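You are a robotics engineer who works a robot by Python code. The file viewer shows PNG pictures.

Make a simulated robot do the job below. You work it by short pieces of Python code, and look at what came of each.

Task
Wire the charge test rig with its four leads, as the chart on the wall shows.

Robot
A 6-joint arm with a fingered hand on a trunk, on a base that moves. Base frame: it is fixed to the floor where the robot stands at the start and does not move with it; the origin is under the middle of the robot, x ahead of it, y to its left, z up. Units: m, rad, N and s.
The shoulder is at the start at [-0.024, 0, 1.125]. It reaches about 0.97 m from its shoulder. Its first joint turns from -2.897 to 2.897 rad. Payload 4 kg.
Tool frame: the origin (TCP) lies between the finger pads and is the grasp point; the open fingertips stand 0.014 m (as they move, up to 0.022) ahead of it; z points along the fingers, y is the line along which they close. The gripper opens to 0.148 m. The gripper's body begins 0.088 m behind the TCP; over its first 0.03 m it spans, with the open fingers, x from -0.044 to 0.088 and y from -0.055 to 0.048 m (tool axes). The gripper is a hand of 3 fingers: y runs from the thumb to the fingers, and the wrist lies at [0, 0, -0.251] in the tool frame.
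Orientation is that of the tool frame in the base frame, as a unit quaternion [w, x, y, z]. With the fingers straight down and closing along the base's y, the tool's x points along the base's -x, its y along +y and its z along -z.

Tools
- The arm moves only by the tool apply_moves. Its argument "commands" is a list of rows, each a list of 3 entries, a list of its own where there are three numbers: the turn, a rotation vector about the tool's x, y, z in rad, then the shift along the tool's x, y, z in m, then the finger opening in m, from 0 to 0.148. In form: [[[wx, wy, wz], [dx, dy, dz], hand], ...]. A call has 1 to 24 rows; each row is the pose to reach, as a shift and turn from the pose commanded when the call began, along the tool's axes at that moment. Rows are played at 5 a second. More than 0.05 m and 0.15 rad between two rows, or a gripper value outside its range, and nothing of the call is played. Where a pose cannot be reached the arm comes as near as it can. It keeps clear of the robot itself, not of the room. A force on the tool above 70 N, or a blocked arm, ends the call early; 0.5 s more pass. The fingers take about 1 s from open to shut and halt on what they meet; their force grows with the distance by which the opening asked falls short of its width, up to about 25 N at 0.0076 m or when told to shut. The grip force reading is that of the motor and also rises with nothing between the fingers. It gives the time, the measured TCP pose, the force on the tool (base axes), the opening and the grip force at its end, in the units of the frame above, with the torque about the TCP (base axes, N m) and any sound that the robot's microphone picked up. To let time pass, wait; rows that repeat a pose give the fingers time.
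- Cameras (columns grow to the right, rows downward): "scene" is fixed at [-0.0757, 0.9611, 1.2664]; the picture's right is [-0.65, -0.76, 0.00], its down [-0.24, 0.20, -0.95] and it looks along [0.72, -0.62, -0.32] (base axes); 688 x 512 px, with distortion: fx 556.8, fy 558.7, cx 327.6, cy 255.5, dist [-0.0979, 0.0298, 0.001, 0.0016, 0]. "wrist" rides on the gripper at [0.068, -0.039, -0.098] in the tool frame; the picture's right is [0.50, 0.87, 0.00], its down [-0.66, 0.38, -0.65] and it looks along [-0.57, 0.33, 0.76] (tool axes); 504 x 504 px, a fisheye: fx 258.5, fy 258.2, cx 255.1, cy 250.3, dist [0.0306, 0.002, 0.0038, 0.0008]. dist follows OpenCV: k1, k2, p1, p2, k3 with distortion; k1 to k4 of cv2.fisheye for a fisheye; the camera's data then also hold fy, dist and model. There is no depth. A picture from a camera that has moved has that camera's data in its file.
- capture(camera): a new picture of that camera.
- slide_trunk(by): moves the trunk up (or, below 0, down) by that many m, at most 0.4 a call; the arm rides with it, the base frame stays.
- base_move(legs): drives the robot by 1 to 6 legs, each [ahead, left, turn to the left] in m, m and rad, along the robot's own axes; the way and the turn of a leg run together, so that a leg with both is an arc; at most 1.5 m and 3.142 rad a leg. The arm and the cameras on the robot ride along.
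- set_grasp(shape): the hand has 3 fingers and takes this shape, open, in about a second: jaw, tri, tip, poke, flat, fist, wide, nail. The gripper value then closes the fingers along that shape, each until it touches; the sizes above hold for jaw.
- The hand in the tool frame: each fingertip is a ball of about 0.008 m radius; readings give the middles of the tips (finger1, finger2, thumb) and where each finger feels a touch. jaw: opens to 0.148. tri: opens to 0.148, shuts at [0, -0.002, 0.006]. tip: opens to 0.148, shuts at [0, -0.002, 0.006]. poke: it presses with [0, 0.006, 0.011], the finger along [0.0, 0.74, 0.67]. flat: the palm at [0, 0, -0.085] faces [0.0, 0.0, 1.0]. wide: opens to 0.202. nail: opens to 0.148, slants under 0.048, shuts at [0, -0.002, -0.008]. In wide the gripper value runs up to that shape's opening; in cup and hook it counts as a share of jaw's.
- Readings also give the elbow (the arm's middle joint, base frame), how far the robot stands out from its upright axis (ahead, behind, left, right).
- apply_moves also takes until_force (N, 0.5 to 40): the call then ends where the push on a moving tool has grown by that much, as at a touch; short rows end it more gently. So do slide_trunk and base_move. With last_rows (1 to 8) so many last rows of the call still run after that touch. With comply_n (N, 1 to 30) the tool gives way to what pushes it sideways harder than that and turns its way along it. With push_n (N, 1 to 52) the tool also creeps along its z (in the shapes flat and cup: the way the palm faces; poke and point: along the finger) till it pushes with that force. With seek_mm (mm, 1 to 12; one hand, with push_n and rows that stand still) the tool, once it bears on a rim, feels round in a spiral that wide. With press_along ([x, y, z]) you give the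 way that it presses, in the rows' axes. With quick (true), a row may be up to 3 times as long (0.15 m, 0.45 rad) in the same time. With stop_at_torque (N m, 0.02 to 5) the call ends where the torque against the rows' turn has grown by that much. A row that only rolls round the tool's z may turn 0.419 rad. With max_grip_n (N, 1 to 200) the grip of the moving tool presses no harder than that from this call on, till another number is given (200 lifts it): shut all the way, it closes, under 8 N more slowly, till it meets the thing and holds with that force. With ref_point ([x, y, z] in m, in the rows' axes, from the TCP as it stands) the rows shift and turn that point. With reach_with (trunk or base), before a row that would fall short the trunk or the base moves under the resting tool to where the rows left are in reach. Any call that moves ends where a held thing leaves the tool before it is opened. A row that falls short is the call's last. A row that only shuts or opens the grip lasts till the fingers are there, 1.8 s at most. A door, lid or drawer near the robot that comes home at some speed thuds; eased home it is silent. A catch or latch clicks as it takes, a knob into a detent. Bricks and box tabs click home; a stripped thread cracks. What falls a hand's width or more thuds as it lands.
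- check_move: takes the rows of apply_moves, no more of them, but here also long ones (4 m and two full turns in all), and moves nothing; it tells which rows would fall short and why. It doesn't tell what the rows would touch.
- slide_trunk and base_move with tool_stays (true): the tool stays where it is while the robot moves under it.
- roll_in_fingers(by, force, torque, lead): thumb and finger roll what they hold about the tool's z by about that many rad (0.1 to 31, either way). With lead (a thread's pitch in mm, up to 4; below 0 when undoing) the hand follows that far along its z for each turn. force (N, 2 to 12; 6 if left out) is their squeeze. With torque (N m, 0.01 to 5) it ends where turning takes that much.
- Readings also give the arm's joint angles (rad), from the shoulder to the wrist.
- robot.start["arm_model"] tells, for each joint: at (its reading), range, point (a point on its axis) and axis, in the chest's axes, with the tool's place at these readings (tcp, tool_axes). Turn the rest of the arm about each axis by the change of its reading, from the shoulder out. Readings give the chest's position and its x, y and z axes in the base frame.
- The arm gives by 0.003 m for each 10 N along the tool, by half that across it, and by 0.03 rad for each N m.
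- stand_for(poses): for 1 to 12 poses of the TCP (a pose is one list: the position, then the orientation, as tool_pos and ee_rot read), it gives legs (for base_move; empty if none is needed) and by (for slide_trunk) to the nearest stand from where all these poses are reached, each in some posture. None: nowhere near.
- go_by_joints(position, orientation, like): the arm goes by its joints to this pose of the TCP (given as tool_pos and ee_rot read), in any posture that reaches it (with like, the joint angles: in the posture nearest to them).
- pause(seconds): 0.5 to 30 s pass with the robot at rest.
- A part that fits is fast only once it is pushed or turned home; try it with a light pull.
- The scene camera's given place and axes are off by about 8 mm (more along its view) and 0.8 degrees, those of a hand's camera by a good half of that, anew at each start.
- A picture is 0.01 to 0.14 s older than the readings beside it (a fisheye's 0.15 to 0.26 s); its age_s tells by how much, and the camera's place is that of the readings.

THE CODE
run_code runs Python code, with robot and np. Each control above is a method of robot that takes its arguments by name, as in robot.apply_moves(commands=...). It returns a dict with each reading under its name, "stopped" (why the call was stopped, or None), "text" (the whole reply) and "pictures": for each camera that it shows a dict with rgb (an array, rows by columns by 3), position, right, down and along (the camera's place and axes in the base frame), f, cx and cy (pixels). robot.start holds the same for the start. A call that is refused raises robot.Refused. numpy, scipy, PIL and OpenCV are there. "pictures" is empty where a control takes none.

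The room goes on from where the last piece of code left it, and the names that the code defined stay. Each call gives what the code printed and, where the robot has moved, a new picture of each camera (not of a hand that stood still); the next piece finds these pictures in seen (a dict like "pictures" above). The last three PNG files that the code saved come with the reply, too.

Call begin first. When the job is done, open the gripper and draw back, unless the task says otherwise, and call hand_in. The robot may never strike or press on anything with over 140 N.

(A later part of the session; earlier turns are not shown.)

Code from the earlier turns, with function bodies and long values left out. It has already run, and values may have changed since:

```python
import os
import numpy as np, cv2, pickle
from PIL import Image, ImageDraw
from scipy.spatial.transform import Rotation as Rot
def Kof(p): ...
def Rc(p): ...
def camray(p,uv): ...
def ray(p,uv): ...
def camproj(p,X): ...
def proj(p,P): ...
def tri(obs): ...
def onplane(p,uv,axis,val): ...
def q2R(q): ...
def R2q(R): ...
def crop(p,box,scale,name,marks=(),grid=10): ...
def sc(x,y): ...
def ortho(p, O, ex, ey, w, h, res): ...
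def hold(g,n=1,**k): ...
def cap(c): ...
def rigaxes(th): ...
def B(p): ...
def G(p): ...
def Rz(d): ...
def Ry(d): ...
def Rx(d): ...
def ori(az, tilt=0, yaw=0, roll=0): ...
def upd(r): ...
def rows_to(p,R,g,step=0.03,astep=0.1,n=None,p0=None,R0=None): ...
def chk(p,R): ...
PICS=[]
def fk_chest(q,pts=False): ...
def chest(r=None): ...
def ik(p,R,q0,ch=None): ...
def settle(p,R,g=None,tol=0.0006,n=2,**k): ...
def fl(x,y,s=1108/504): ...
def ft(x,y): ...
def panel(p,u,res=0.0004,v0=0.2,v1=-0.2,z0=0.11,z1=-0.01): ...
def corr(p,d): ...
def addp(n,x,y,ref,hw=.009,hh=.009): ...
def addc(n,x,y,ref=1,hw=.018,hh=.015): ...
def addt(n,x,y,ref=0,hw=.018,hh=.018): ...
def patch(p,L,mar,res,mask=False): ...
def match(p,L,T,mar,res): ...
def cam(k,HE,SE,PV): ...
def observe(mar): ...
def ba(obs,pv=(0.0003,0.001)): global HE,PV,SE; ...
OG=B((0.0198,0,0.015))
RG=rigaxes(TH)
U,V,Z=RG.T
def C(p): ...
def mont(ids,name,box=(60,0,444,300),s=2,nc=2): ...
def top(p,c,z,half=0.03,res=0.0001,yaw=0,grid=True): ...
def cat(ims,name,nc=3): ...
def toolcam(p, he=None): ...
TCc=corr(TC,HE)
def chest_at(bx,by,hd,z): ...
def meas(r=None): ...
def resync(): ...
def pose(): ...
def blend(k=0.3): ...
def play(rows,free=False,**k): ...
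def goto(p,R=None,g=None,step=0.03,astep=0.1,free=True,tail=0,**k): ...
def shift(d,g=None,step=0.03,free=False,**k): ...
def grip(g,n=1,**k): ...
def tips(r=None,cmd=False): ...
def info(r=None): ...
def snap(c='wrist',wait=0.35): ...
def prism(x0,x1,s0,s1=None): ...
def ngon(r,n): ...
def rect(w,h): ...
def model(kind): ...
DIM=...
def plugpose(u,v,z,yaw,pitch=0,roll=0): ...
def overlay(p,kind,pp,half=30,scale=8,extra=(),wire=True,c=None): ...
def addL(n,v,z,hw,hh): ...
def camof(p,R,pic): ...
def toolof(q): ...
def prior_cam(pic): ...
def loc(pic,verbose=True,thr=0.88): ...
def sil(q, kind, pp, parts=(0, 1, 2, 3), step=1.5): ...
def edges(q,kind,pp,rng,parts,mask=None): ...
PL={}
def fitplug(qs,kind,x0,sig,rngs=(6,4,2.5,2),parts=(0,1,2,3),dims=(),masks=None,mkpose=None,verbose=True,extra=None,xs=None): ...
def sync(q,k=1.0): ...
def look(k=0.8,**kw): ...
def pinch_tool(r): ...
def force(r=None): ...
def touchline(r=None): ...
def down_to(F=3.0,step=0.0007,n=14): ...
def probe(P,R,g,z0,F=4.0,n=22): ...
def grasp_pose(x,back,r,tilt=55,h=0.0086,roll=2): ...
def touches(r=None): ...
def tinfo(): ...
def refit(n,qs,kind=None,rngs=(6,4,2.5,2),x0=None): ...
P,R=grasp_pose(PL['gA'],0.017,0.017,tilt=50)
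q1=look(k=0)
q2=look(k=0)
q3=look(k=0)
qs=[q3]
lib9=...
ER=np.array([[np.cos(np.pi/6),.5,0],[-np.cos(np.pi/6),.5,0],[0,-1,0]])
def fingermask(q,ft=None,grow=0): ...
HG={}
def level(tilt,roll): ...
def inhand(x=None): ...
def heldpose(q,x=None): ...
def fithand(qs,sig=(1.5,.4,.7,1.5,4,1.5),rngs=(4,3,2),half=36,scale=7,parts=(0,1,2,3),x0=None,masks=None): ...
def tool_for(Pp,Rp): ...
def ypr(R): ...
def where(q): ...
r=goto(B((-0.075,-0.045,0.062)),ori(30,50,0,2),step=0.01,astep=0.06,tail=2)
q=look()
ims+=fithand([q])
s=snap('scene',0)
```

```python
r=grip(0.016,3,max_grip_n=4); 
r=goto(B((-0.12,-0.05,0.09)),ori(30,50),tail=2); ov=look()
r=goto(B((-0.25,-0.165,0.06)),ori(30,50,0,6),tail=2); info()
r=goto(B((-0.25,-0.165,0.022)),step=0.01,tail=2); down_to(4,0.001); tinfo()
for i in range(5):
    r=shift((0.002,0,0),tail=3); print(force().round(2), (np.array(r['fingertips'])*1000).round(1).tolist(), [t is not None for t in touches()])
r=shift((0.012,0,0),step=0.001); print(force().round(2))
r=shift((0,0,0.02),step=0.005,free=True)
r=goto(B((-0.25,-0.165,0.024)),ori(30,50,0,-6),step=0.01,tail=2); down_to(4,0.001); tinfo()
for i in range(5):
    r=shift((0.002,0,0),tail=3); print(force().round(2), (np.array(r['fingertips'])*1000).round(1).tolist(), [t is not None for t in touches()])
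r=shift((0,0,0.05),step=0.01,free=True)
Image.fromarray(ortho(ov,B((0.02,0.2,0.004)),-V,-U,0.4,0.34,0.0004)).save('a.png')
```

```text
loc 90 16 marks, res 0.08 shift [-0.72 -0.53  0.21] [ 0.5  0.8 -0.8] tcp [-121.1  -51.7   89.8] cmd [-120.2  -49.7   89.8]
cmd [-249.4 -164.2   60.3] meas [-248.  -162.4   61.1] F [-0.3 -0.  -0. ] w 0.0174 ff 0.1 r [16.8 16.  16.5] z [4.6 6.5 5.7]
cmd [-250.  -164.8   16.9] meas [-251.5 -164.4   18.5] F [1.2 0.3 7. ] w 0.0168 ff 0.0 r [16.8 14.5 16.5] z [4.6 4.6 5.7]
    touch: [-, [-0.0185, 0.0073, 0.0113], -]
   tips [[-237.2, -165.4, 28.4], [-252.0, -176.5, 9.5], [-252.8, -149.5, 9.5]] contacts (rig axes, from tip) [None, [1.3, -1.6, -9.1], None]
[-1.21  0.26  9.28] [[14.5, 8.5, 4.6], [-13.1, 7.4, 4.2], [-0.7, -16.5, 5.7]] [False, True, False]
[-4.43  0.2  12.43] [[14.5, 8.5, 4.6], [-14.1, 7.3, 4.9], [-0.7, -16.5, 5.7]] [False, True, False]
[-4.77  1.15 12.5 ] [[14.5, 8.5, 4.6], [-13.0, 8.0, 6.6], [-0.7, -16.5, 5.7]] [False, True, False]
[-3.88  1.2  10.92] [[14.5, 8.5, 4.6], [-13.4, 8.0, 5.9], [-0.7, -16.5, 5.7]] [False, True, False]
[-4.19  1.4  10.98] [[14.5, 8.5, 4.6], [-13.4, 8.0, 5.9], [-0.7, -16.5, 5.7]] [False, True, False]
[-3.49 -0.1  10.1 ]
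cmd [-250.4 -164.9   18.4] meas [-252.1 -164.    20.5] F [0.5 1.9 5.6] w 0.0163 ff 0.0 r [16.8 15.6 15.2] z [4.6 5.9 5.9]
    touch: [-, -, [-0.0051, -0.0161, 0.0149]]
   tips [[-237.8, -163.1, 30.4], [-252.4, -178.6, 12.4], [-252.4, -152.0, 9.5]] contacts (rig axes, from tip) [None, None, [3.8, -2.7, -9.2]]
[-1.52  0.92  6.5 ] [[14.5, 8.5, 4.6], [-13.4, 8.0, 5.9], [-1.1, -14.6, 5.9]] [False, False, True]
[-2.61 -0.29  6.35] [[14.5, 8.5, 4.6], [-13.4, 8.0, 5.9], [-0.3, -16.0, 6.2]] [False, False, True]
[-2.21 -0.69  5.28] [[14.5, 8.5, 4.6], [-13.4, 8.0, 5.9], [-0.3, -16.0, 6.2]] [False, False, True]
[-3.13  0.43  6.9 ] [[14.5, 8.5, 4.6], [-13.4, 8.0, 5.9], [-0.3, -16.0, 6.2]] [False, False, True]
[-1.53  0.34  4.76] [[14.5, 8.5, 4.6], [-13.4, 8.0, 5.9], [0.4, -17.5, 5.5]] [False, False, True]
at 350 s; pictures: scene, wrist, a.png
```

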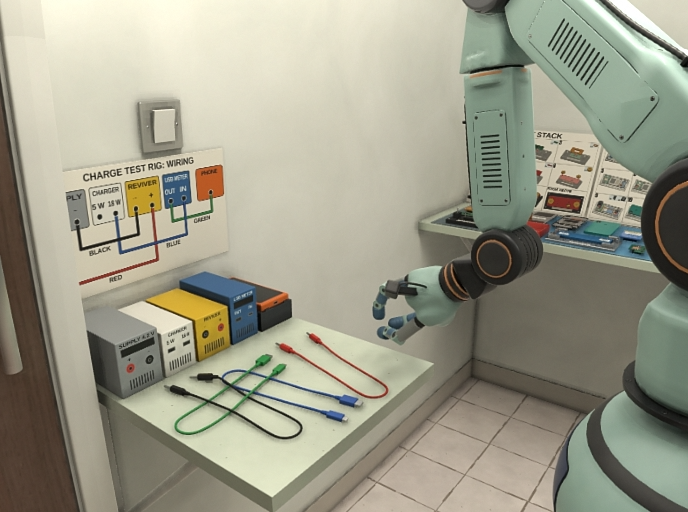

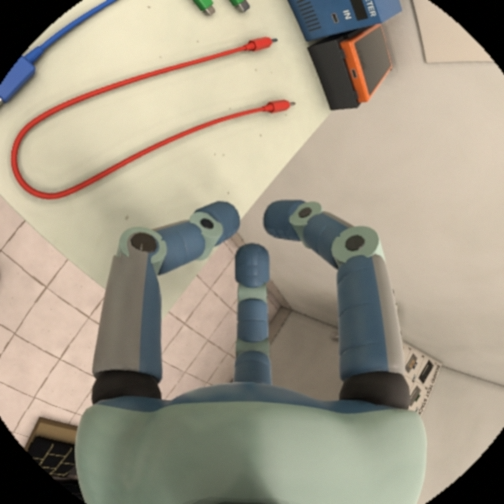

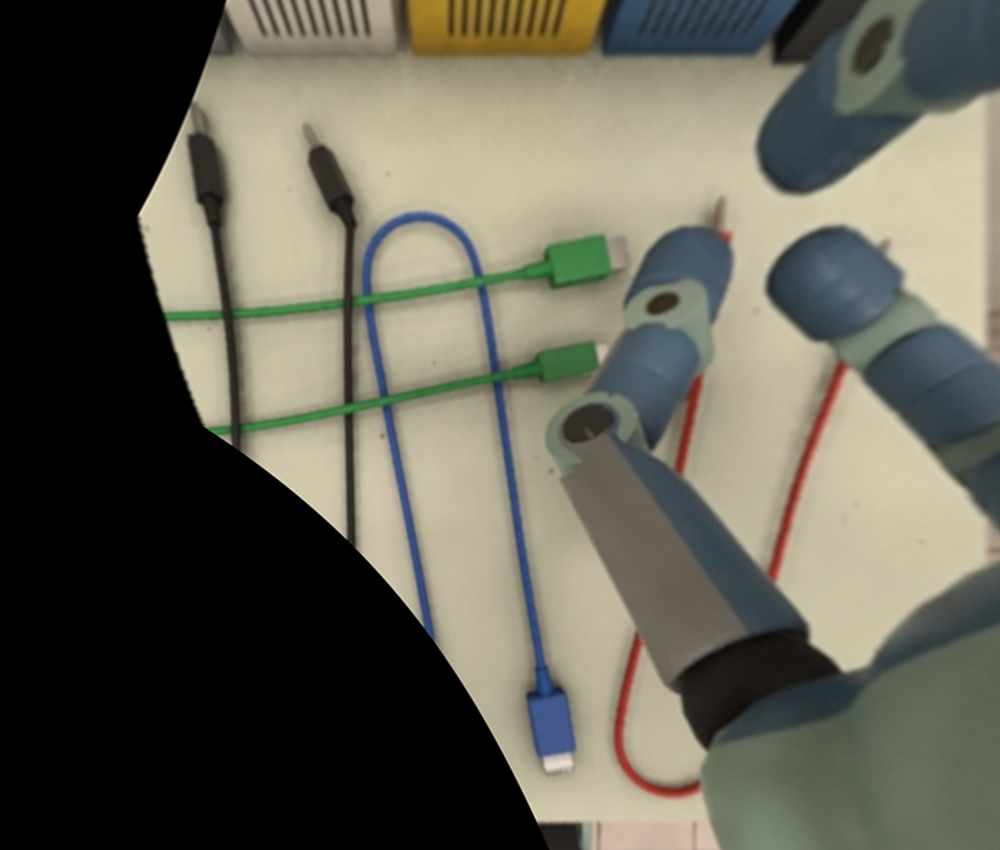

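```python
for i in (61,62):
    p=PICS[i]; q=prior_cam(p); print(i,p['r']['fingertips'])
    HG.clear(); HG.update(kind='B',L=ori(0,0).T@RG,x0=np.array([10,3,-2,0,0,0]))
    m=np.zeros((504,504),np.uint8)
    cv2.ellipse(m,(221,237),(23,21),0,0,360,255,-1); cv2.ellipse(m,(278,237),(22,21),0,0,360,255,-1); cv2.ellipse(m,(251,273),(19,21),0,0,360,255,-1)
    ims=fithand([q],sig=(5,2,4,10,10,20),rngs=(5,4,3,2),masks=[m],half=45,scale=8)
    Image.fromarray(ims[0]).save(f'n{i}.png')
cat([np.array(Image.open(f'n{i}.png')) for i in (61,62)]+[np.array(crop(PICS[63],(287,317,323,353),20,None,grid=0))],'a.png',3)
os.remove('n61.png'); os.remove('n62.png')
```

```text
61 [[0.0112, 0.007, -0.0084], [-0.0101, 0.0059, -0.0098], [0.0004, -0.014, -0.0087]]
fit [ 13.26   1.83  -1.46  -4.94   3.33 -11.54] n [58] med res px 0.50
62 [[0.0111, 0.0064, -0.0089], [-0.0114, 0.0058, -0.009], [0.0004, -0.014, -0.0087]]
fit [ 15.88   0.88  -1.69  -4.04   5.39 -17.69] n [42] med res px 0.44
at 350 s; pictures: none, as the robot has not moved
```

View /workdir/runs/start0/a.png

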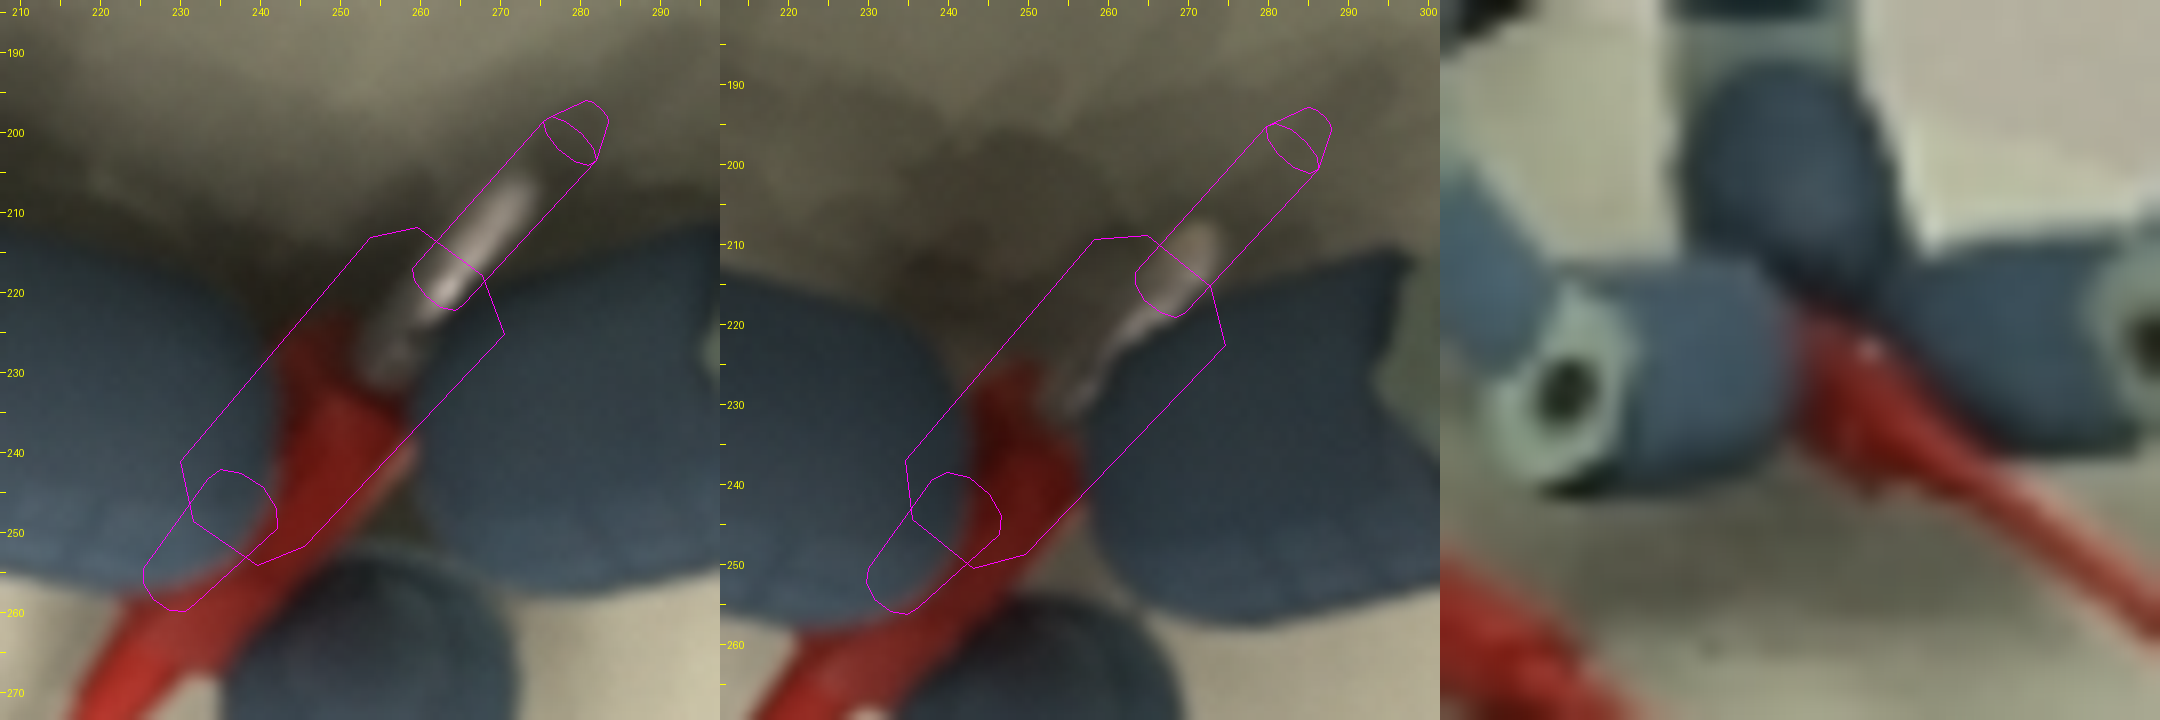

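```python
r=goto(B((-0.125,-0.10,0.045)),ori(30,50,-7,2),g=0.017,tail=2); a=look()
ims=refit('rL',[a])
def approach(n,back,r_,g,tilt=50,roll=2,F=3.0):
    P,R=grasp_pose(PL[n],back,r_,tilt=tilt,roll=roll)
    r=goto(P+[0,0,0.018],R,g=g,step=0.01,tail=2,free=False); q=look(k=0.5)
    r=goto(P+[0,0,0.006],R,step=0.005,tail=2,free=False); q=look(k=0.5)
    r=goto(P+[0,0,0.003],R,step=0.003,tail=2,free=False)
    down_to(F); tinfo(); return look(k=0)
q1=approach('rL',0.017,0.012,0.016,tilt=55)
r=grip(0.004,6,max_grip_n=1.5); info(); tinfo(); q2=look(k=0)
r=shift((0,0,0.004),step=0.002,tail=2); info(); tinfo()
if not r['stopped']: 
    r=shift((0,0,0.006),step=0.003,tail=3); info(); tinfo()
    r=upd(robot.pause(seconds=4)); info(); tinfo()
q3=look(k=0)
cat([np.array(crop(q,(200,180,300,280),4,None)) for q in (q1,q2,q3)]+ims,'a.png',4)
```

```text
loc 91 10 marks, res 0.11 shift [0.96 0.83 0.66] [-0.6  0.3  0.5] tcp [-124.   -98.4   44.6] cmd [-125.   -99.6   44.9]
fit [-75.77 -86.12   4.9   -7.06   0.02   0.02] n [91] med res px 0.13
loc 92 12 marks, res 0.12 shift [-0.74 -0.22 -0.55] [0.5 9.8 1.5] tcp [-94.8 -86.9  35.4] cmd [-94.1 -84.1  35. ]
loc 93 11 marks, res 0.11 shift [-0.06  0.13 -0.27] [1.9 1.4 0.2] tcp [-93.8 -86.1  22.9] cmd [-94.1 -84.1  23. ]
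cmd [-94.1 -84.1  16.5] meas [-95.6 -84.   19.7] F [0.5 0.2 3.2] w 0.0165 ff 0.1 r [16.8 15.3 16.3] z [4.6 5.9 6.6]
    touch: [-, [-0.021, 0.0067, 0.0109], [-0.0048, -0.0167, 0.015]]
   tips [[-82.4, -86.2, 30.8], [-96.6, -97.2, 10.0], [-93.1, -69.8, 9.7]] contacts (rig axes, from tip) [None, [-0.6, -2.4, -9.2], [4.2, -2.2, -8.4]]
loc 94 11 marks, res 0.12 shift [-0.   -0.09 -0.81] [0.2 2.4 1.1] tcp [-95.  -85.2  18.6] cmd [-94.1 -84.1  16.5]
cmd [-94.1 -84.1  16.5] meas [-94.9 -85.3  18.3] F [-0.4 -0.2  1.1] w 0.0115 ff 1.5 r [12.6 12.6 13.7] z [4.8 6.1 6.2]
    touch: [-, [-0.01, 0.0001, 0.0081], [-0.0051, -0.0098, 0.0077]]
   tips [[-83.8, -86.8, 25.9], [-94.3, -96.5, 10.1], [-92.4, -73.6, 9.2]] contacts (rig axes, from tip) [None, [0.5, 6.4, -3.6], [-0.6, -5.6, -2.7]]
loc 95 11 marks, res 0.11 shift [ 0.04  0.13 -0.73] [1.3 2.6 0.3] tcp [-94.9 -85.4  17.9] cmd [-94.1 -84.1  16.5]
STOPPED stopped in row 5: the held thing left the tool; the commanded pose is now the measured one
cmd [-95.1 -83.7  21.8] meas [-95.1 -83.7  21.8] F [-0.7  0.1  0.7] w 0.0092 ff 1.8 r [12.  10.7 11.2] z [6.8 5.5 5.5]
    stopped in row 5: the held thing left the tool; the commanded pose is now the measured one
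   tips [[-82.7, -84.6, 27.7], [-94.9, -92.8, 13.9], [-92.6, -74.0, 14.3]] contacts (rig axes, from tip) [None, None, None]
loc 96 11 marks, res 0.12 shift [ 0.33 -0.19 -0.15] [0.7 2.  0.7] tcp [-95.3 -84.9  21.6] cmd [-95.1 -83.7  21.8]
at 362 s; pictures: scene, wrist, a.png
```

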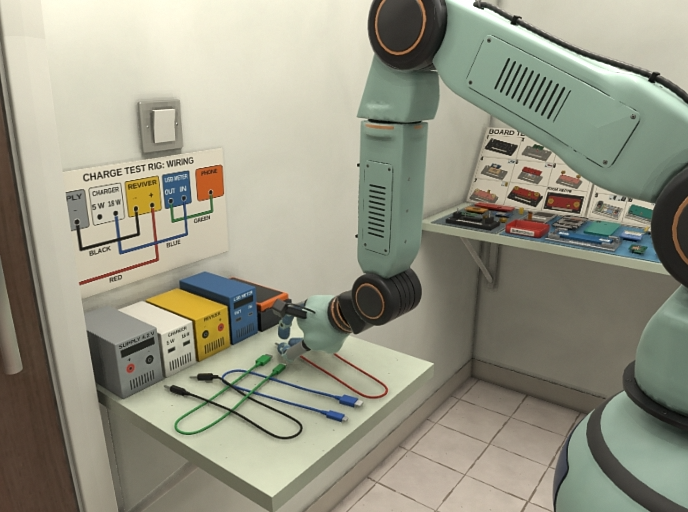

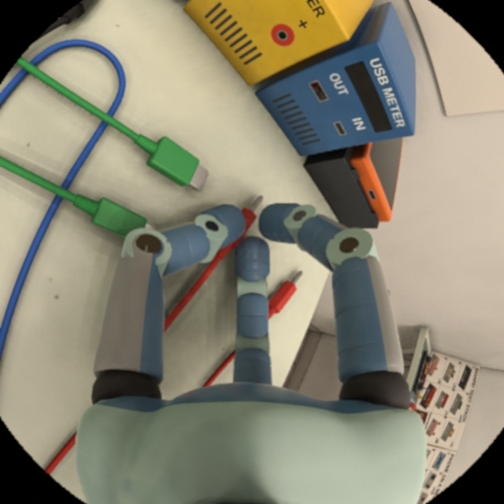

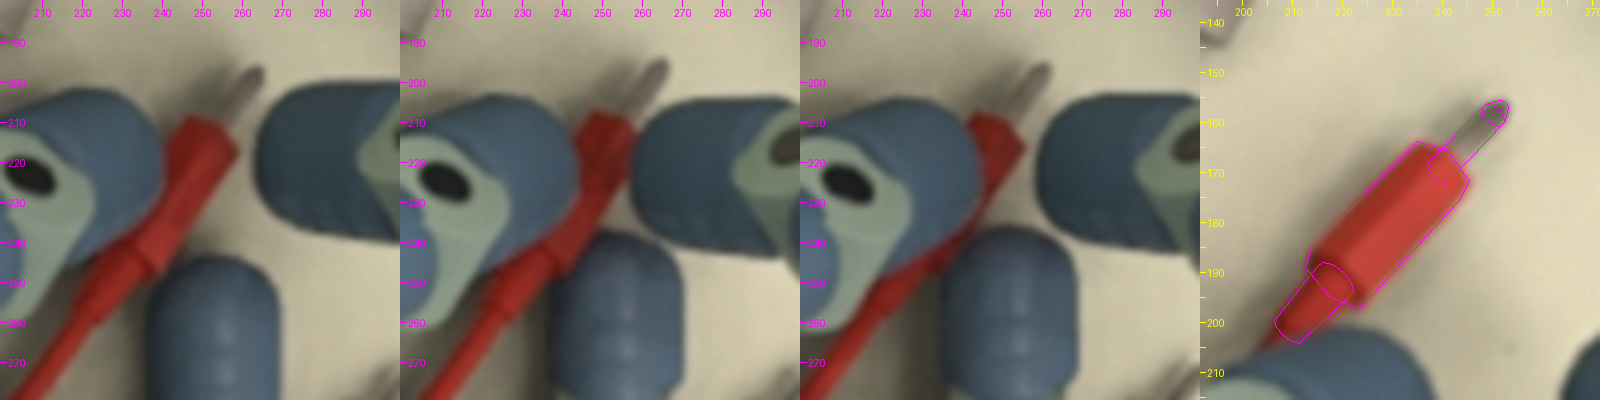

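```python
r=grip(0.018,2,max_grip_n=3); r=shift((0,0,0.05),step=0.01,free=True)
r=goto(B((-0.10,0.13,0.07)),ori(30,50,0,2),tail=2); a=look()
r=goto(B((-0.085,0.10,0.045)),ori(30,50,8,2),tail=2); b=look()
ims=refit('kL',[a,b])+refit('kR',[a,b],x0=[-40,74,0,24],rngs=(9,7,5,3,2))
cat(ims,'a.png',4)
def edge_v(q,u0,u1,vg,show=None):
    # v of the shelf's side edge near vg
    a=ortho(q,B((u1,vg+0.008,0)),-V,-U,0.016,u1-u0,0.0001).astype(float); out=[]
    n=4; h=a.shape[0]//n
    for i in range(n):
        pr=a[i*h:(i+1)*h].mean(0); d=np.linalg.norm(pr[6:]-pr[:-6],axis=1); j=d.argmax(); out.append((vg+0.008-(j+3)*0.0001)*1000)
    return np.round(out,1)
for q in (a,b): print(edge_v(q,-0.1,-0.02,0.184))
Image.fromarray(ortho(a,B((0.02,0.22,0.0)),-V,-U,0.2,0.2,0.00025)).save('b.png')
```

```text
loc 97 12 marks, res 0.12 shift [ 0.28 -0.4   0.19] [-0.7  0.4 -0.8] tcp [-100.5  130.    70.7] cmd [-100.3  130.4   70.2]
loc 98 12 marks, res 0.15 shift [-1.32 -0.01 -1.  ] [0.3 1.7 0.1] tcp [-85.4  99.6  44.1] cmd [-84.9 100.1  45.2]
fit [-37.65 119.47   4.86  10.45   0.01   0.03] n [61, 83] med res px 0.16
fit [-37.46  79.57   4.9   43.71  -0.01  -0.01] n [22, 34] med res px 0.70
[189.7 189.7 189.5 189.5]
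[189.5 189.4 189.4 189.7]
at 368 s; pictures: scene, wrist, a.png, b.png
```

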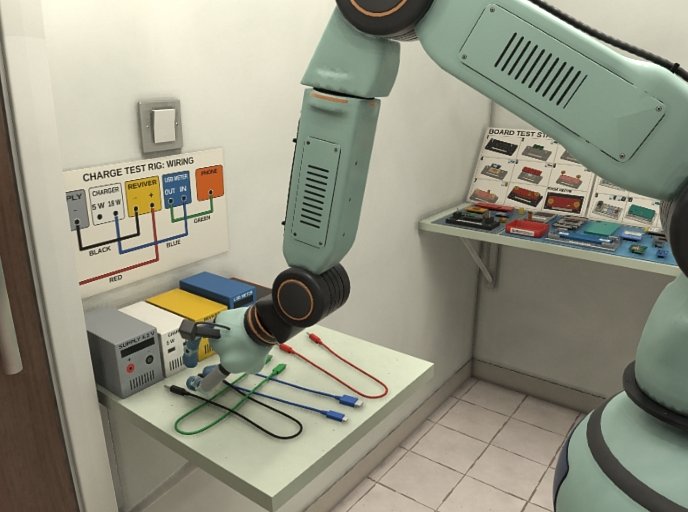

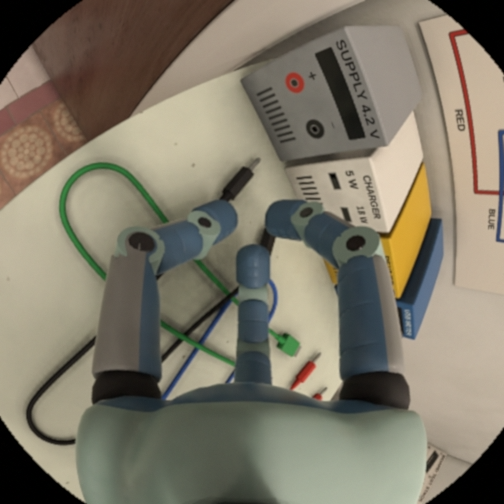

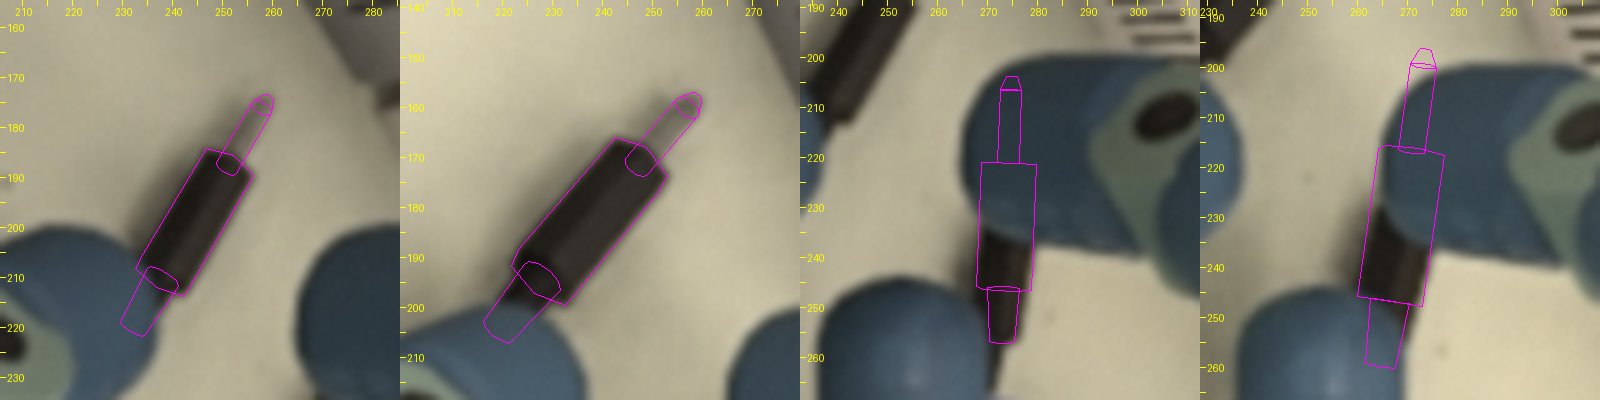

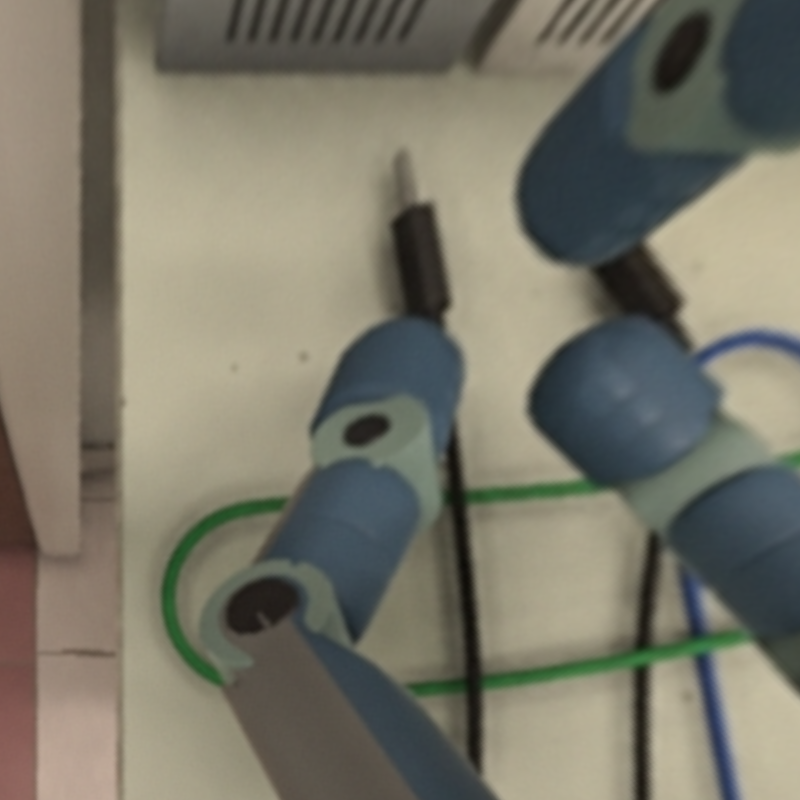

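```python
def about(pt,Rd,dp=(0,0,0)):
    # the tool pose after turning by Rd (rig axes) about the rig point pt and shifting by dp
    p,R=pose(); M=RG@Rd@RG.T; c=B(pt); return c+M@(p-c)+RG@np.array(dp,float),M@R
q1=approach('kL',0.014,0.012,0.016,tilt=50,F=2.0)
r=grip(0.004,7,max_grip_n=2); info(); tinfo(); q2=look(k=0)
x=PL['kL']; y=np.radians(x[3]); c=np.array([x[0]-14*np.cos(y),x[1]-14*np.sin(y),0])/1000
P,R=about(c,Rz(-x[3]),np.array([-0.056,0.165,0])-c)
r=goto(P,R,step=0.003,free=False,tail=1); info(); tinfo(); q3=look(k=0)
cat([np.array(crop(q,(180,150,330,300),4,None)) for q in (q1,q2,q3)],'a.png',3)
```

```text
loc 99 6 marks, res 0.19 shift [ 0.6  -0.53 -0.42] [ 2.5  1.3 -1. ] tcp [-50.6 115.6  35. ] cmd [-52.1 116.5  35. ]
loc 100 7 marks, res 0.17 shift [ 0.41 -0.15  0.11] [4.2 2.  1.1] tcp [-52.3 115.7  23.6] cmd [-52.1 116.5  23. ]
cmd [-52.1 116.5  18.6] meas [-53.3 118.7  17.9] F [ 0.2 -0.2  2.3] w 0.0153 ff 0.0 r [15.8 15.4 15. ] z [5.8 6.5 6.2]
    touch: [-, [-0.0208, 0.0071, 0.0106], [-0.0049, -0.0171, 0.0156]]
   tips [[-39.0, 121.7, 26.4], [-51.0, 106.1, 7.2], [-55.7, 131.9, 8.8]] contacts (rig axes, from tip) [None, [-0.5, -3.2, -7.8], [3.7, 0.3, -10.2]]
loc 101 8 marks, res 0.23 shift [ 0.09 -0.09  0.83] [ 0.6  1.2 -0.5] tcp [-52.7 117.1  19.4] cmd [-52.1 116.5  18.6]
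cmd [-52.1 116.5  18.6] meas [-52.  118.9  18.1] F [-0.1  0.1  0.6] w 0.0059 ff 1.8 r [ 9.4 10.2 10.7] z [5.1 6.5 6. ]
    touch: [-, [-0.0077, -0.0003, 0.0075], [-0.0038, -0.0067, 0.0076]]
   tips [[-42.1, 119.7, 22.0], [-48.0, 110.4, 10.5], [-53.0, 128.0, 9.9]] contacts (rig axes, from tip) [None, [-2.0, 5.5, -2.5], [1.7, -4.7, -1.7]]
loc 102 11 marks, res 0.21 shift [-0.66 -0.28  0.47] [ 0.3  1.2 -0.2] tcp [-52.7 117.   18.9] cmd [-52.1 116.5  18.6]
cmd [-56.7 164.7  18.6] meas [-57.5 164.4  18.7] F [ 0.7 -0.9  1.7] w 0.005 ff 1.3 r [ 9.4 10.3  9.9] z [5.1 5.8 4.7]
    touch: [-, [-0.0068, 0.0014, 0.0077], [-0.0036, -0.0061, 0.0085]]
   tips [[-47.6, 163.5, 22.6], [-55.3, 155.0, 11.9], [-57.1, 173.2, 12.2]] contacts (rig axes, from tip) [None, [0.4, 5.1, -2.3], [2.1, -5.0, -3.6]]
loc 103 17 marks, res 0.19 shift [-0.05  0.13  0.11] [ 0.1  1.2 -0.4] tcp [-57.4 163.8  19.4] cmd [-56.7 164.7  18.6]
at 378 s; pictures: scene, wrist, a.png
```

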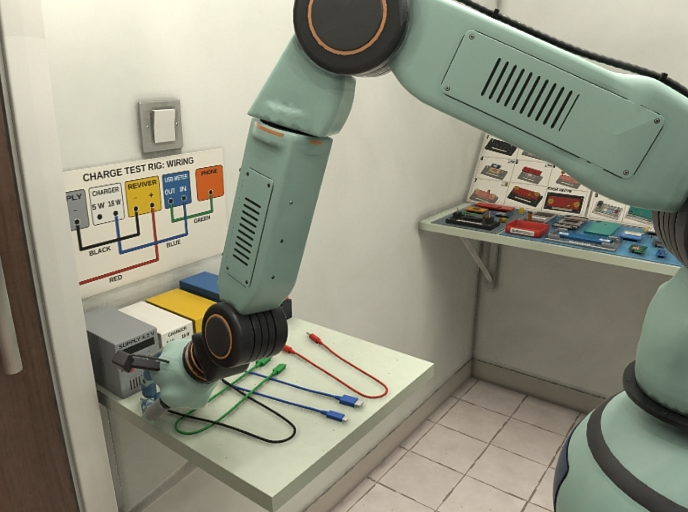

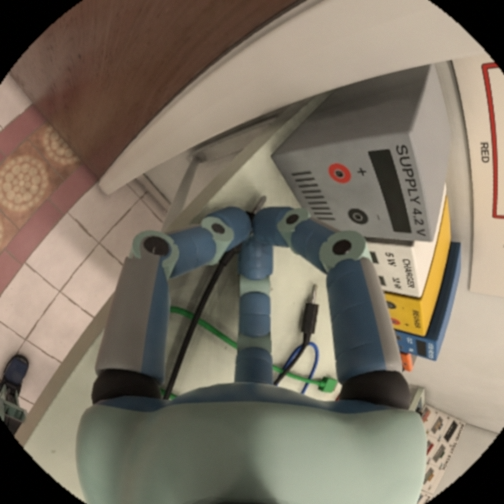

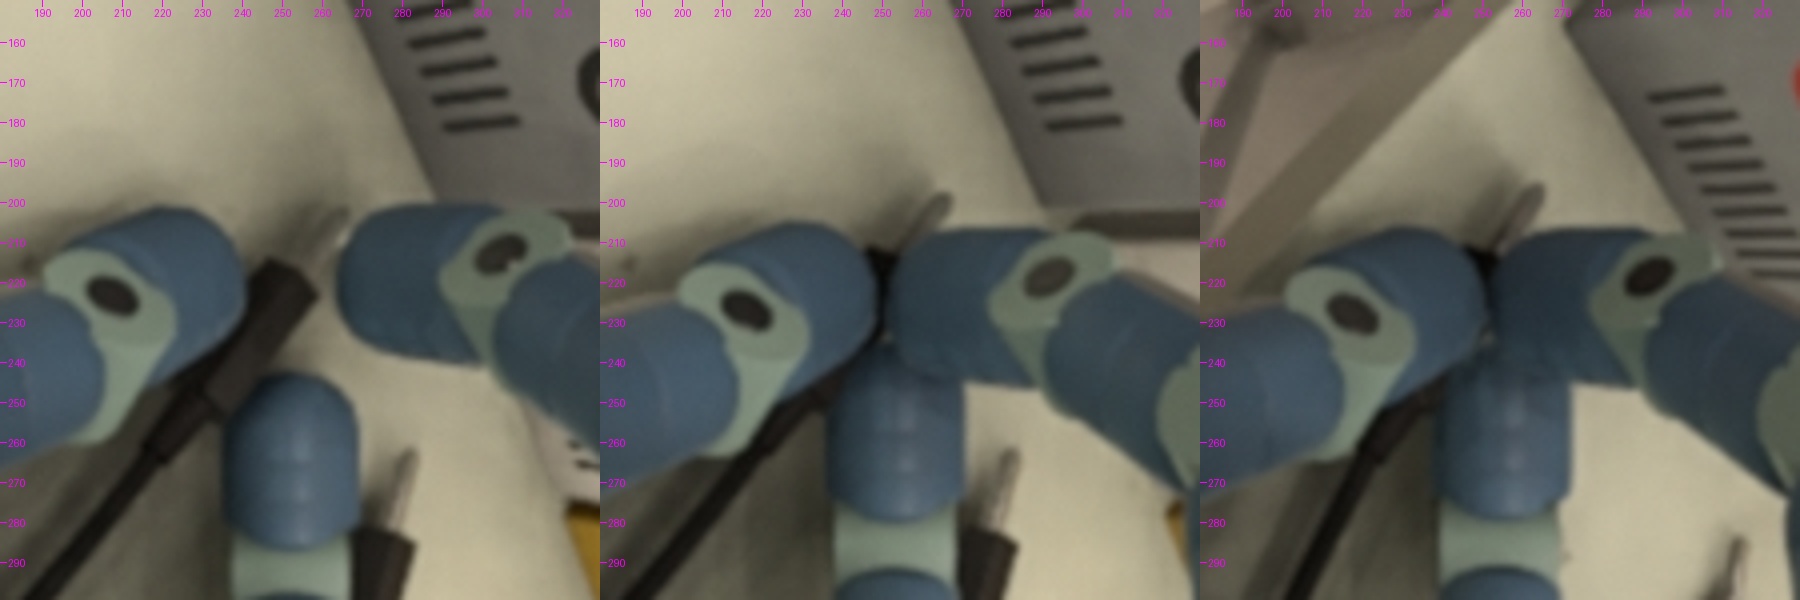

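```python
print(G(onplane(q3,(263.5,197),2,OG[2]+0.005))*1000)
sync(q3,0.7)
r=shift((0,0.0205,0),step=0.002,tail=2); info(); tinfo(); q=look(k=0.7)
r=grip(0.019,3); info(); a=look(k=0.5)
r=shift((0,0,0.012),step=0.004,tail=1); r=shift((-0.025,-0.012,0.01),step=0.01,tail=2); b=look()
ims=refit('kL',[a,b],x0=[-41,184.5,0,4],rngs=(7,5,3,2)); print(edge_v(b,-0.04,-0.005,0.188))
cat(ims,'a.png',2)
```

```text
[-25.4064 167.1332   5.    ]
cmd [-57.2 184.6  19.2] meas [-57.2 184.9  20.1] F [-0.7 -1.4  3. ] w 0.005 ff 1.9 r [9.4 9.4 9.9] z [5.1 6.3 4.7]
    touch: [-, [-0.0071, 0.001, 0.0071], [-0.0041, -0.0045, 0.0077]]
   tips [[-47.3, 183.9, 24.0], [-54.5, 176.4, 13.1], [-56.8, 193.7, 13.6]] contacts (rig axes, from tip) [None, [-0.9, 4.4, -2.1], [1.8, -6.6, -2.8]]
loc 104 14 marks, res 0.16 shift [ 1.02 -0.32 -1.12] [ 0.8  0.9 -1.4] tcp [-55.8 184.   19.1] cmd [-57.2 184.6  19.2]
cmd [-56.2 184.1  19.1] meas [-56.2 185.7  18.3] F [0.  0.2 1.9] w 0.0198 ff 0.0 r [17.2 17.9 16.4] z [5.5 4.3 5.8]
    touch: [-, [-0.0216, 0.0075, 0.0094], -]
loc 105 12 marks, res 0.17 shift [ 0.82 -0.92  0.01] [1.3 0.2 0.8] tcp [-55.5 184.5  18.8] cmd [-56.2 184.1  19.1]
loc 106 12 marks, res 0.14 shift [ 0.45  0.3  -0.36] [ 1.   0.2 -0.9] tcp [-80.8 174.6  40.3] cmd [-80.8 172.3  41. ]
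fit [-40.97 188.56   4.96  16.08  -0.02  -0.01] n [93, 68] med res px 0.17
[189.6 189.5 187.1 180.8]
at 385 s; pictures: scene, wrist, a.png
```

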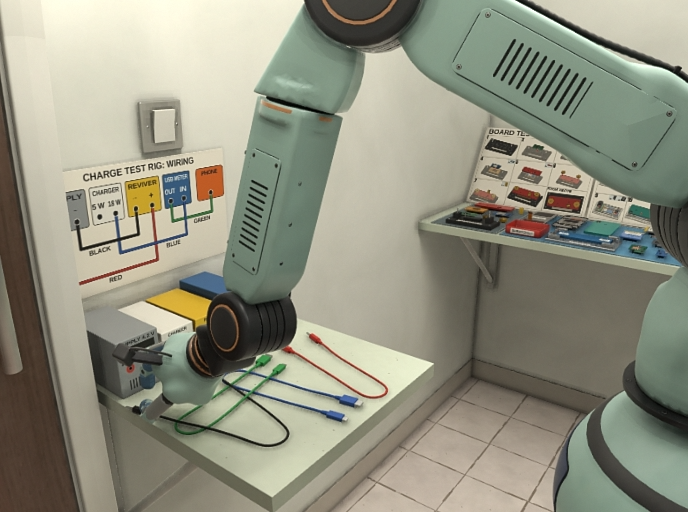

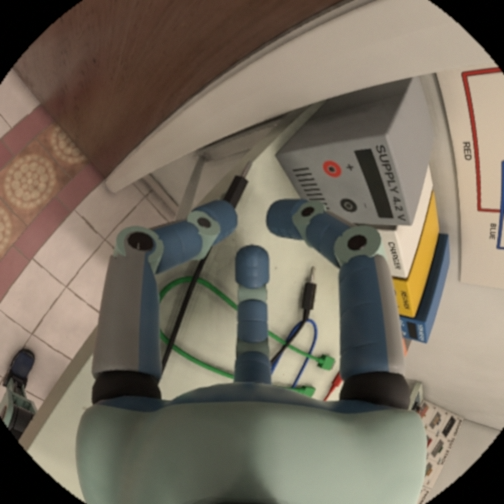

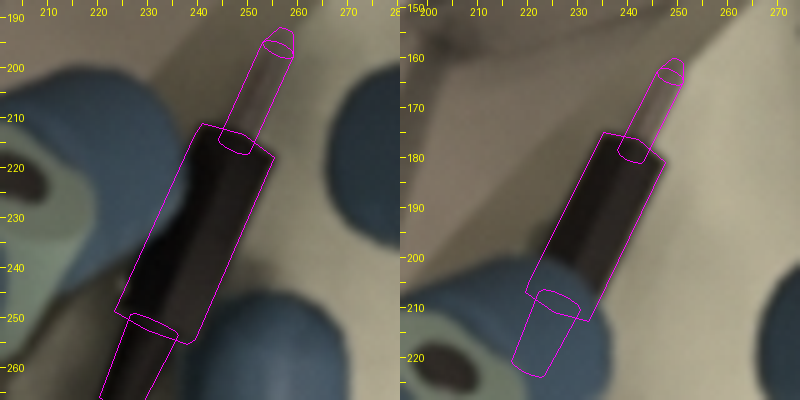

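```python
def pinch_pose(pt,yaw,roll,r,tilt=50):
    R=ori(30,tilt,yaw,roll); return B(np.array(pt)/1000)-R@pinch_tool(r),R
def tips_at(P,R,r): return G(P+(ER*r+[0,0,.006])@R.T)*1000
P,R=pinch_pose((-58.3,186.3,4.3),8,-25,0.0138)
print(tips_at(P,R,0.0193),tips_at(P,R,0.0138)); print(chk(P,R))
r=goto(P+[0,0,0.028],R,g=0.0225,step=0.01,tail=2,free=False); q=look(k=0.6)
r=goto(P+[0,0,0.008],R,step=0.005,tail=2,free=False); q=look(k=0.6); info()
r=goto(P+[0,0,0.002],R,step=0.002,tail=3,free=False); info(); tinfo(); q1=look(k=0.6)
r=goto(P,R,step=0.001,tail=3,free=False); info(); tinfo(); q2=look(k=0); s=snap('scene',0)
cat([np.array(crop(q,(180,150,330,300),4,None)) for q in (q1,q2)]+[np.array(crop(s,(110,370,170,430),10,None))],'a.png',3)
```

```text
[[-42.8033 197.0434  22.4899]
 [-57.8183 170.1715   9.4545]
 [-62.0348 200.1732  -4.673 ]] [[-46.0565 194.7881  18.6714]
 [-56.7926 175.574    9.3508]
 [-59.8074 197.026   -0.7508]]
every row is in reach
fingertips at the last pose, as now bent (base frame): [[0.626, 0.737, 0.841], [0.618, 0.71, 0.83], [0.608, 0.736, 0.816]]
loc 107 13 marks, res 0.14 shift [-0.25 -0.07  0.4 ] [ 0.5 -0.6 -1.5] tcp [-59.6 189.9  42.5] cmd [-59.  190.1  40.6]
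loc 108 9 marks, res 0.13 shift [0.67 1.3  0.03] [-1.9 -0.4  0.5] tcp [-60.2 190.5  19.3] cmd [-59.  190.1  20.6]
cmd [-59.7 190.4  19.8] meas [-61.3 189.9  19.5] F [ 0.2 -0.2 -0.4] w 0.022 ff 0.0 r [19.3 18.6 19.2] z [5.7 7.1 5.6]
cmd [-59.  190.1  14.6] meas [-58.7 191.2  14.7] F [0.  0.  0.1] w 0.022 ff 0.1 r [19.3 18.6 19.2] z [5.7 7.1 5.6]
   tips [[-42.8, 198.4, 24.8], [-55.9, 171.7, 11.6], [-62.1, 201.1, -2.3]] contacts (rig axes, from tip) [None, None, None]
loc 109 8 marks, res 0.13 shift [-0.13  0.1   0.1 ] [-1.2 -0.7 -0.8] tcp [-58.6 191.   14.9] cmd [-59.  190.1  14.6]
cmd [-59.  190.1  12.6] meas [-57.6 191.2  12.4] F [-0.3 -0.3  0.2] w 0.022 ff 0.0 r [19.3 18.6 19.2] z [5.7 7.1 5.6]
   tips [[-41.8, 198.4, 22.5], [-54.9, 171.7, 9.3], [-61.0, 201.1, -4.6]] contacts (rig axes, from tip) [None, None, None]
loc 110 7 marks, res 0.15 shift [-0.29  0.08  0.62] [-2.4 -0.6 -2.5] tcp [-57.8 189.6  12.9] cmd [-59.  190.1  12.6]
at 391 s; pictures: scene, wrist, a.png
```

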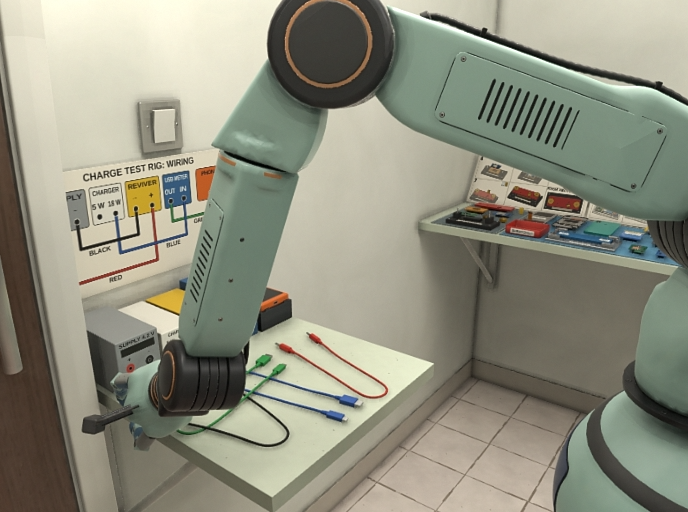

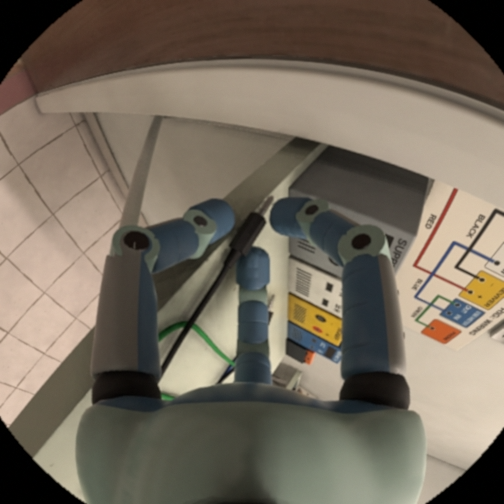

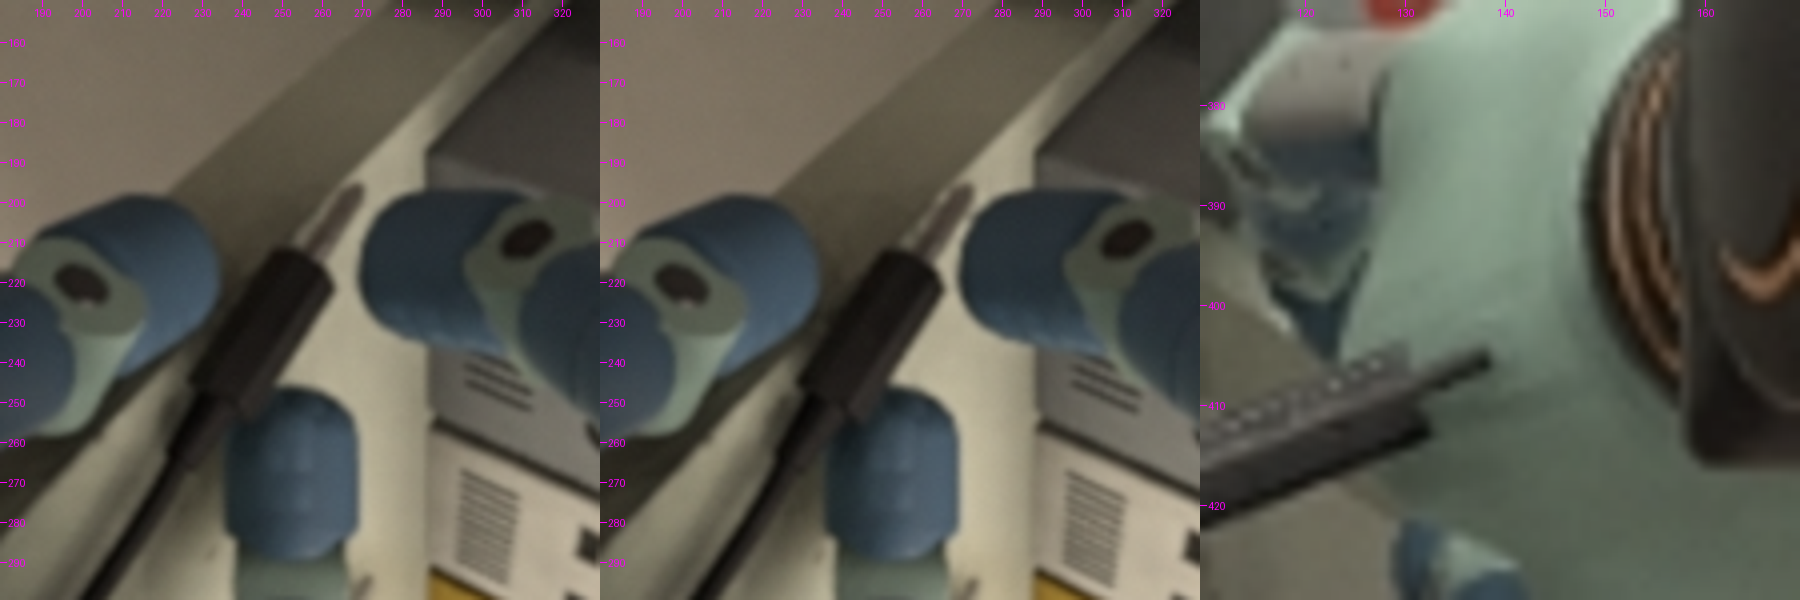

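```python
r=grip(0.007,7,max_grip_n=6); info(); tinfo(); q1=look(k=0)
r=shift((0,0.001,0.004),step=0.002,tail=2); info(); tinfo(); q2=look(k=0)
if not r['stopped']:
    r=shift((0,-0.001,0.012),step=0.003,tail=1); info(); tinfo()
if not r['stopped']:
    r=shift((0,-0.02,0.004),step=0.004,tail=1); info(); tinfo()
    r=upd(robot.pause(seconds=3)); info(); tinfo()
q3=look(k=0)
cat([np.array(crop(q,(200,180,300,280),6,None)) for q in (q1,q2,q3)],'a.png',3)
```

```text
cmd [-59.  190.1  12.6] meas [-58.2 191.   12.4] F [ 0.3  0.9 -0. ] w 0.0097 ff 4.7 r [10.9  9.7 12.3] z [4.7 4.5 5.8]
    touch: [[0.0089, 0.0023, 0.0125], [-0.0063, 0.0012, 0.0046], [-0.0023, -0.0098, 0.0057]]
   tips [[-48.1, 195.0, 17.1], [-55.6, 180.7, 11.0], [-58.4, 197.4, 0.4]] contacts (rig axes, from tip) [[4.7, -0.2, -6.9], [-1.2, 3.8, -2.9], [-0.3, -3.6, 0.8]]
loc 112 7 marks, res 0.15 shift [-0.23 -0.95 -0.06] [-2.3  0.3  0.1] tcp [-58.9 189.   13.1] cmd [-59.  190.1  12.6]
cmd [-59.  191.1  16.6] meas [-59.5 190.2  16.9] F [-0.1  0.3  0. ] w 0.0098 ff 4.3 r [10.9 10.8 12.3] z [4.7 6.1 5.8]
    touch: [[0.0083, 0.0012, 0.0133], [-0.0074, 0.0014, 0.0059], [-0.0024, -0.0081, 0.0064]]
   tips [[-49.3, 194.2, 21.6], [-56.4, 178.6, 13.7], [-59.6, 196.7, 4.9]] contacts (rig axes, from tip) [[4.6, -0.2, -8.4], [-1.1, 3.9, -2.2], [0.9, -4.8, 1.6]]
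loc 113 8 marks, res 0.23 shift [-0.67 -0.75  0.21] [-3.4  0.3  0. ] tcp [-59.1 189.   17.6] cmd [-59.  191.1  16.6]
cmd [-59.  190.1  28.6] meas [-59.6 189.6  28.6] F [ 0.1  1.1 -0.5] w 0.0096 ff 4.4 r [10.9 10.8 12.3] z [4.7 6.1 5.8]
    touch: [[0.0081, 0.001, 0.0125], [-0.0068, 0.0016, 0.006], [-0.0013, -0.0076, 0.0055]]
   tips [[-49.4, 193.6, 33.4], [-56.6, 178.0, 25.5], [-59.7, 196.1, 16.6]] contacts (rig axes, from tip) [[3.8, -0.1, -8.1], [-0.6, 4.2, -1.9], [0.9, -4.0, 2.9]]
cmd [-59.  170.1  32.6] meas [-59.2 168.8  32. ] F [-0.3 -0.1  0.6] w 0.0096 ff 4.7 r [10.9 10.8 12.3] z [4.7 6.1 5.8]
    touch: [[0.0089, 0.0007, 0.0133], [-0.0076, 0.0016, 0.0058], [-0.0018, -0.0077, 0.0064]]
   tips [[-49.1, 172.8, 36.8], [-56.2, 157.3, 28.8], [-59.4, 175.3, 20.0]] contacts (rig axes, from tip) [[4.7, 0.6, -8.5], [-1.1, 3.6, -2.1], [1.4, -4.5, 2.1]]
cmd [-59.  170.1  32.6] meas [-59.3 169.1  31.8] F [ 0.  -0.1 -0.1] w 0.0096 ff 4.8 r [10.9 10.8 12.3] z [4.7 6.1 5.8]
    touch: [[0.0092, 0.0007, 0.0126], [-0.0068, 0.0015, 0.0058], [-0.0018, -0.0085, 0.0063]]
   tips [[-49.2, 173.1, 36.5], [-56.3, 157.5, 28.7], [-59.5, 175.5, 19.8]] contacts (rig axes, from tip) [[4.3, 1.0, -8.0], [-0.8, 4.3, -1.8], [0.9, -4.0, 1.6]]
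loc 114 12 marks, res 0.12 shift [ 0.22 -0.29 -0.05] [ 0.4 -0.6 -0.6] tcp [-58.5 168.   32.7] cmd [-59.  170.1  32.6]
at 400 s; pictures: scene, wrist, a.png
```

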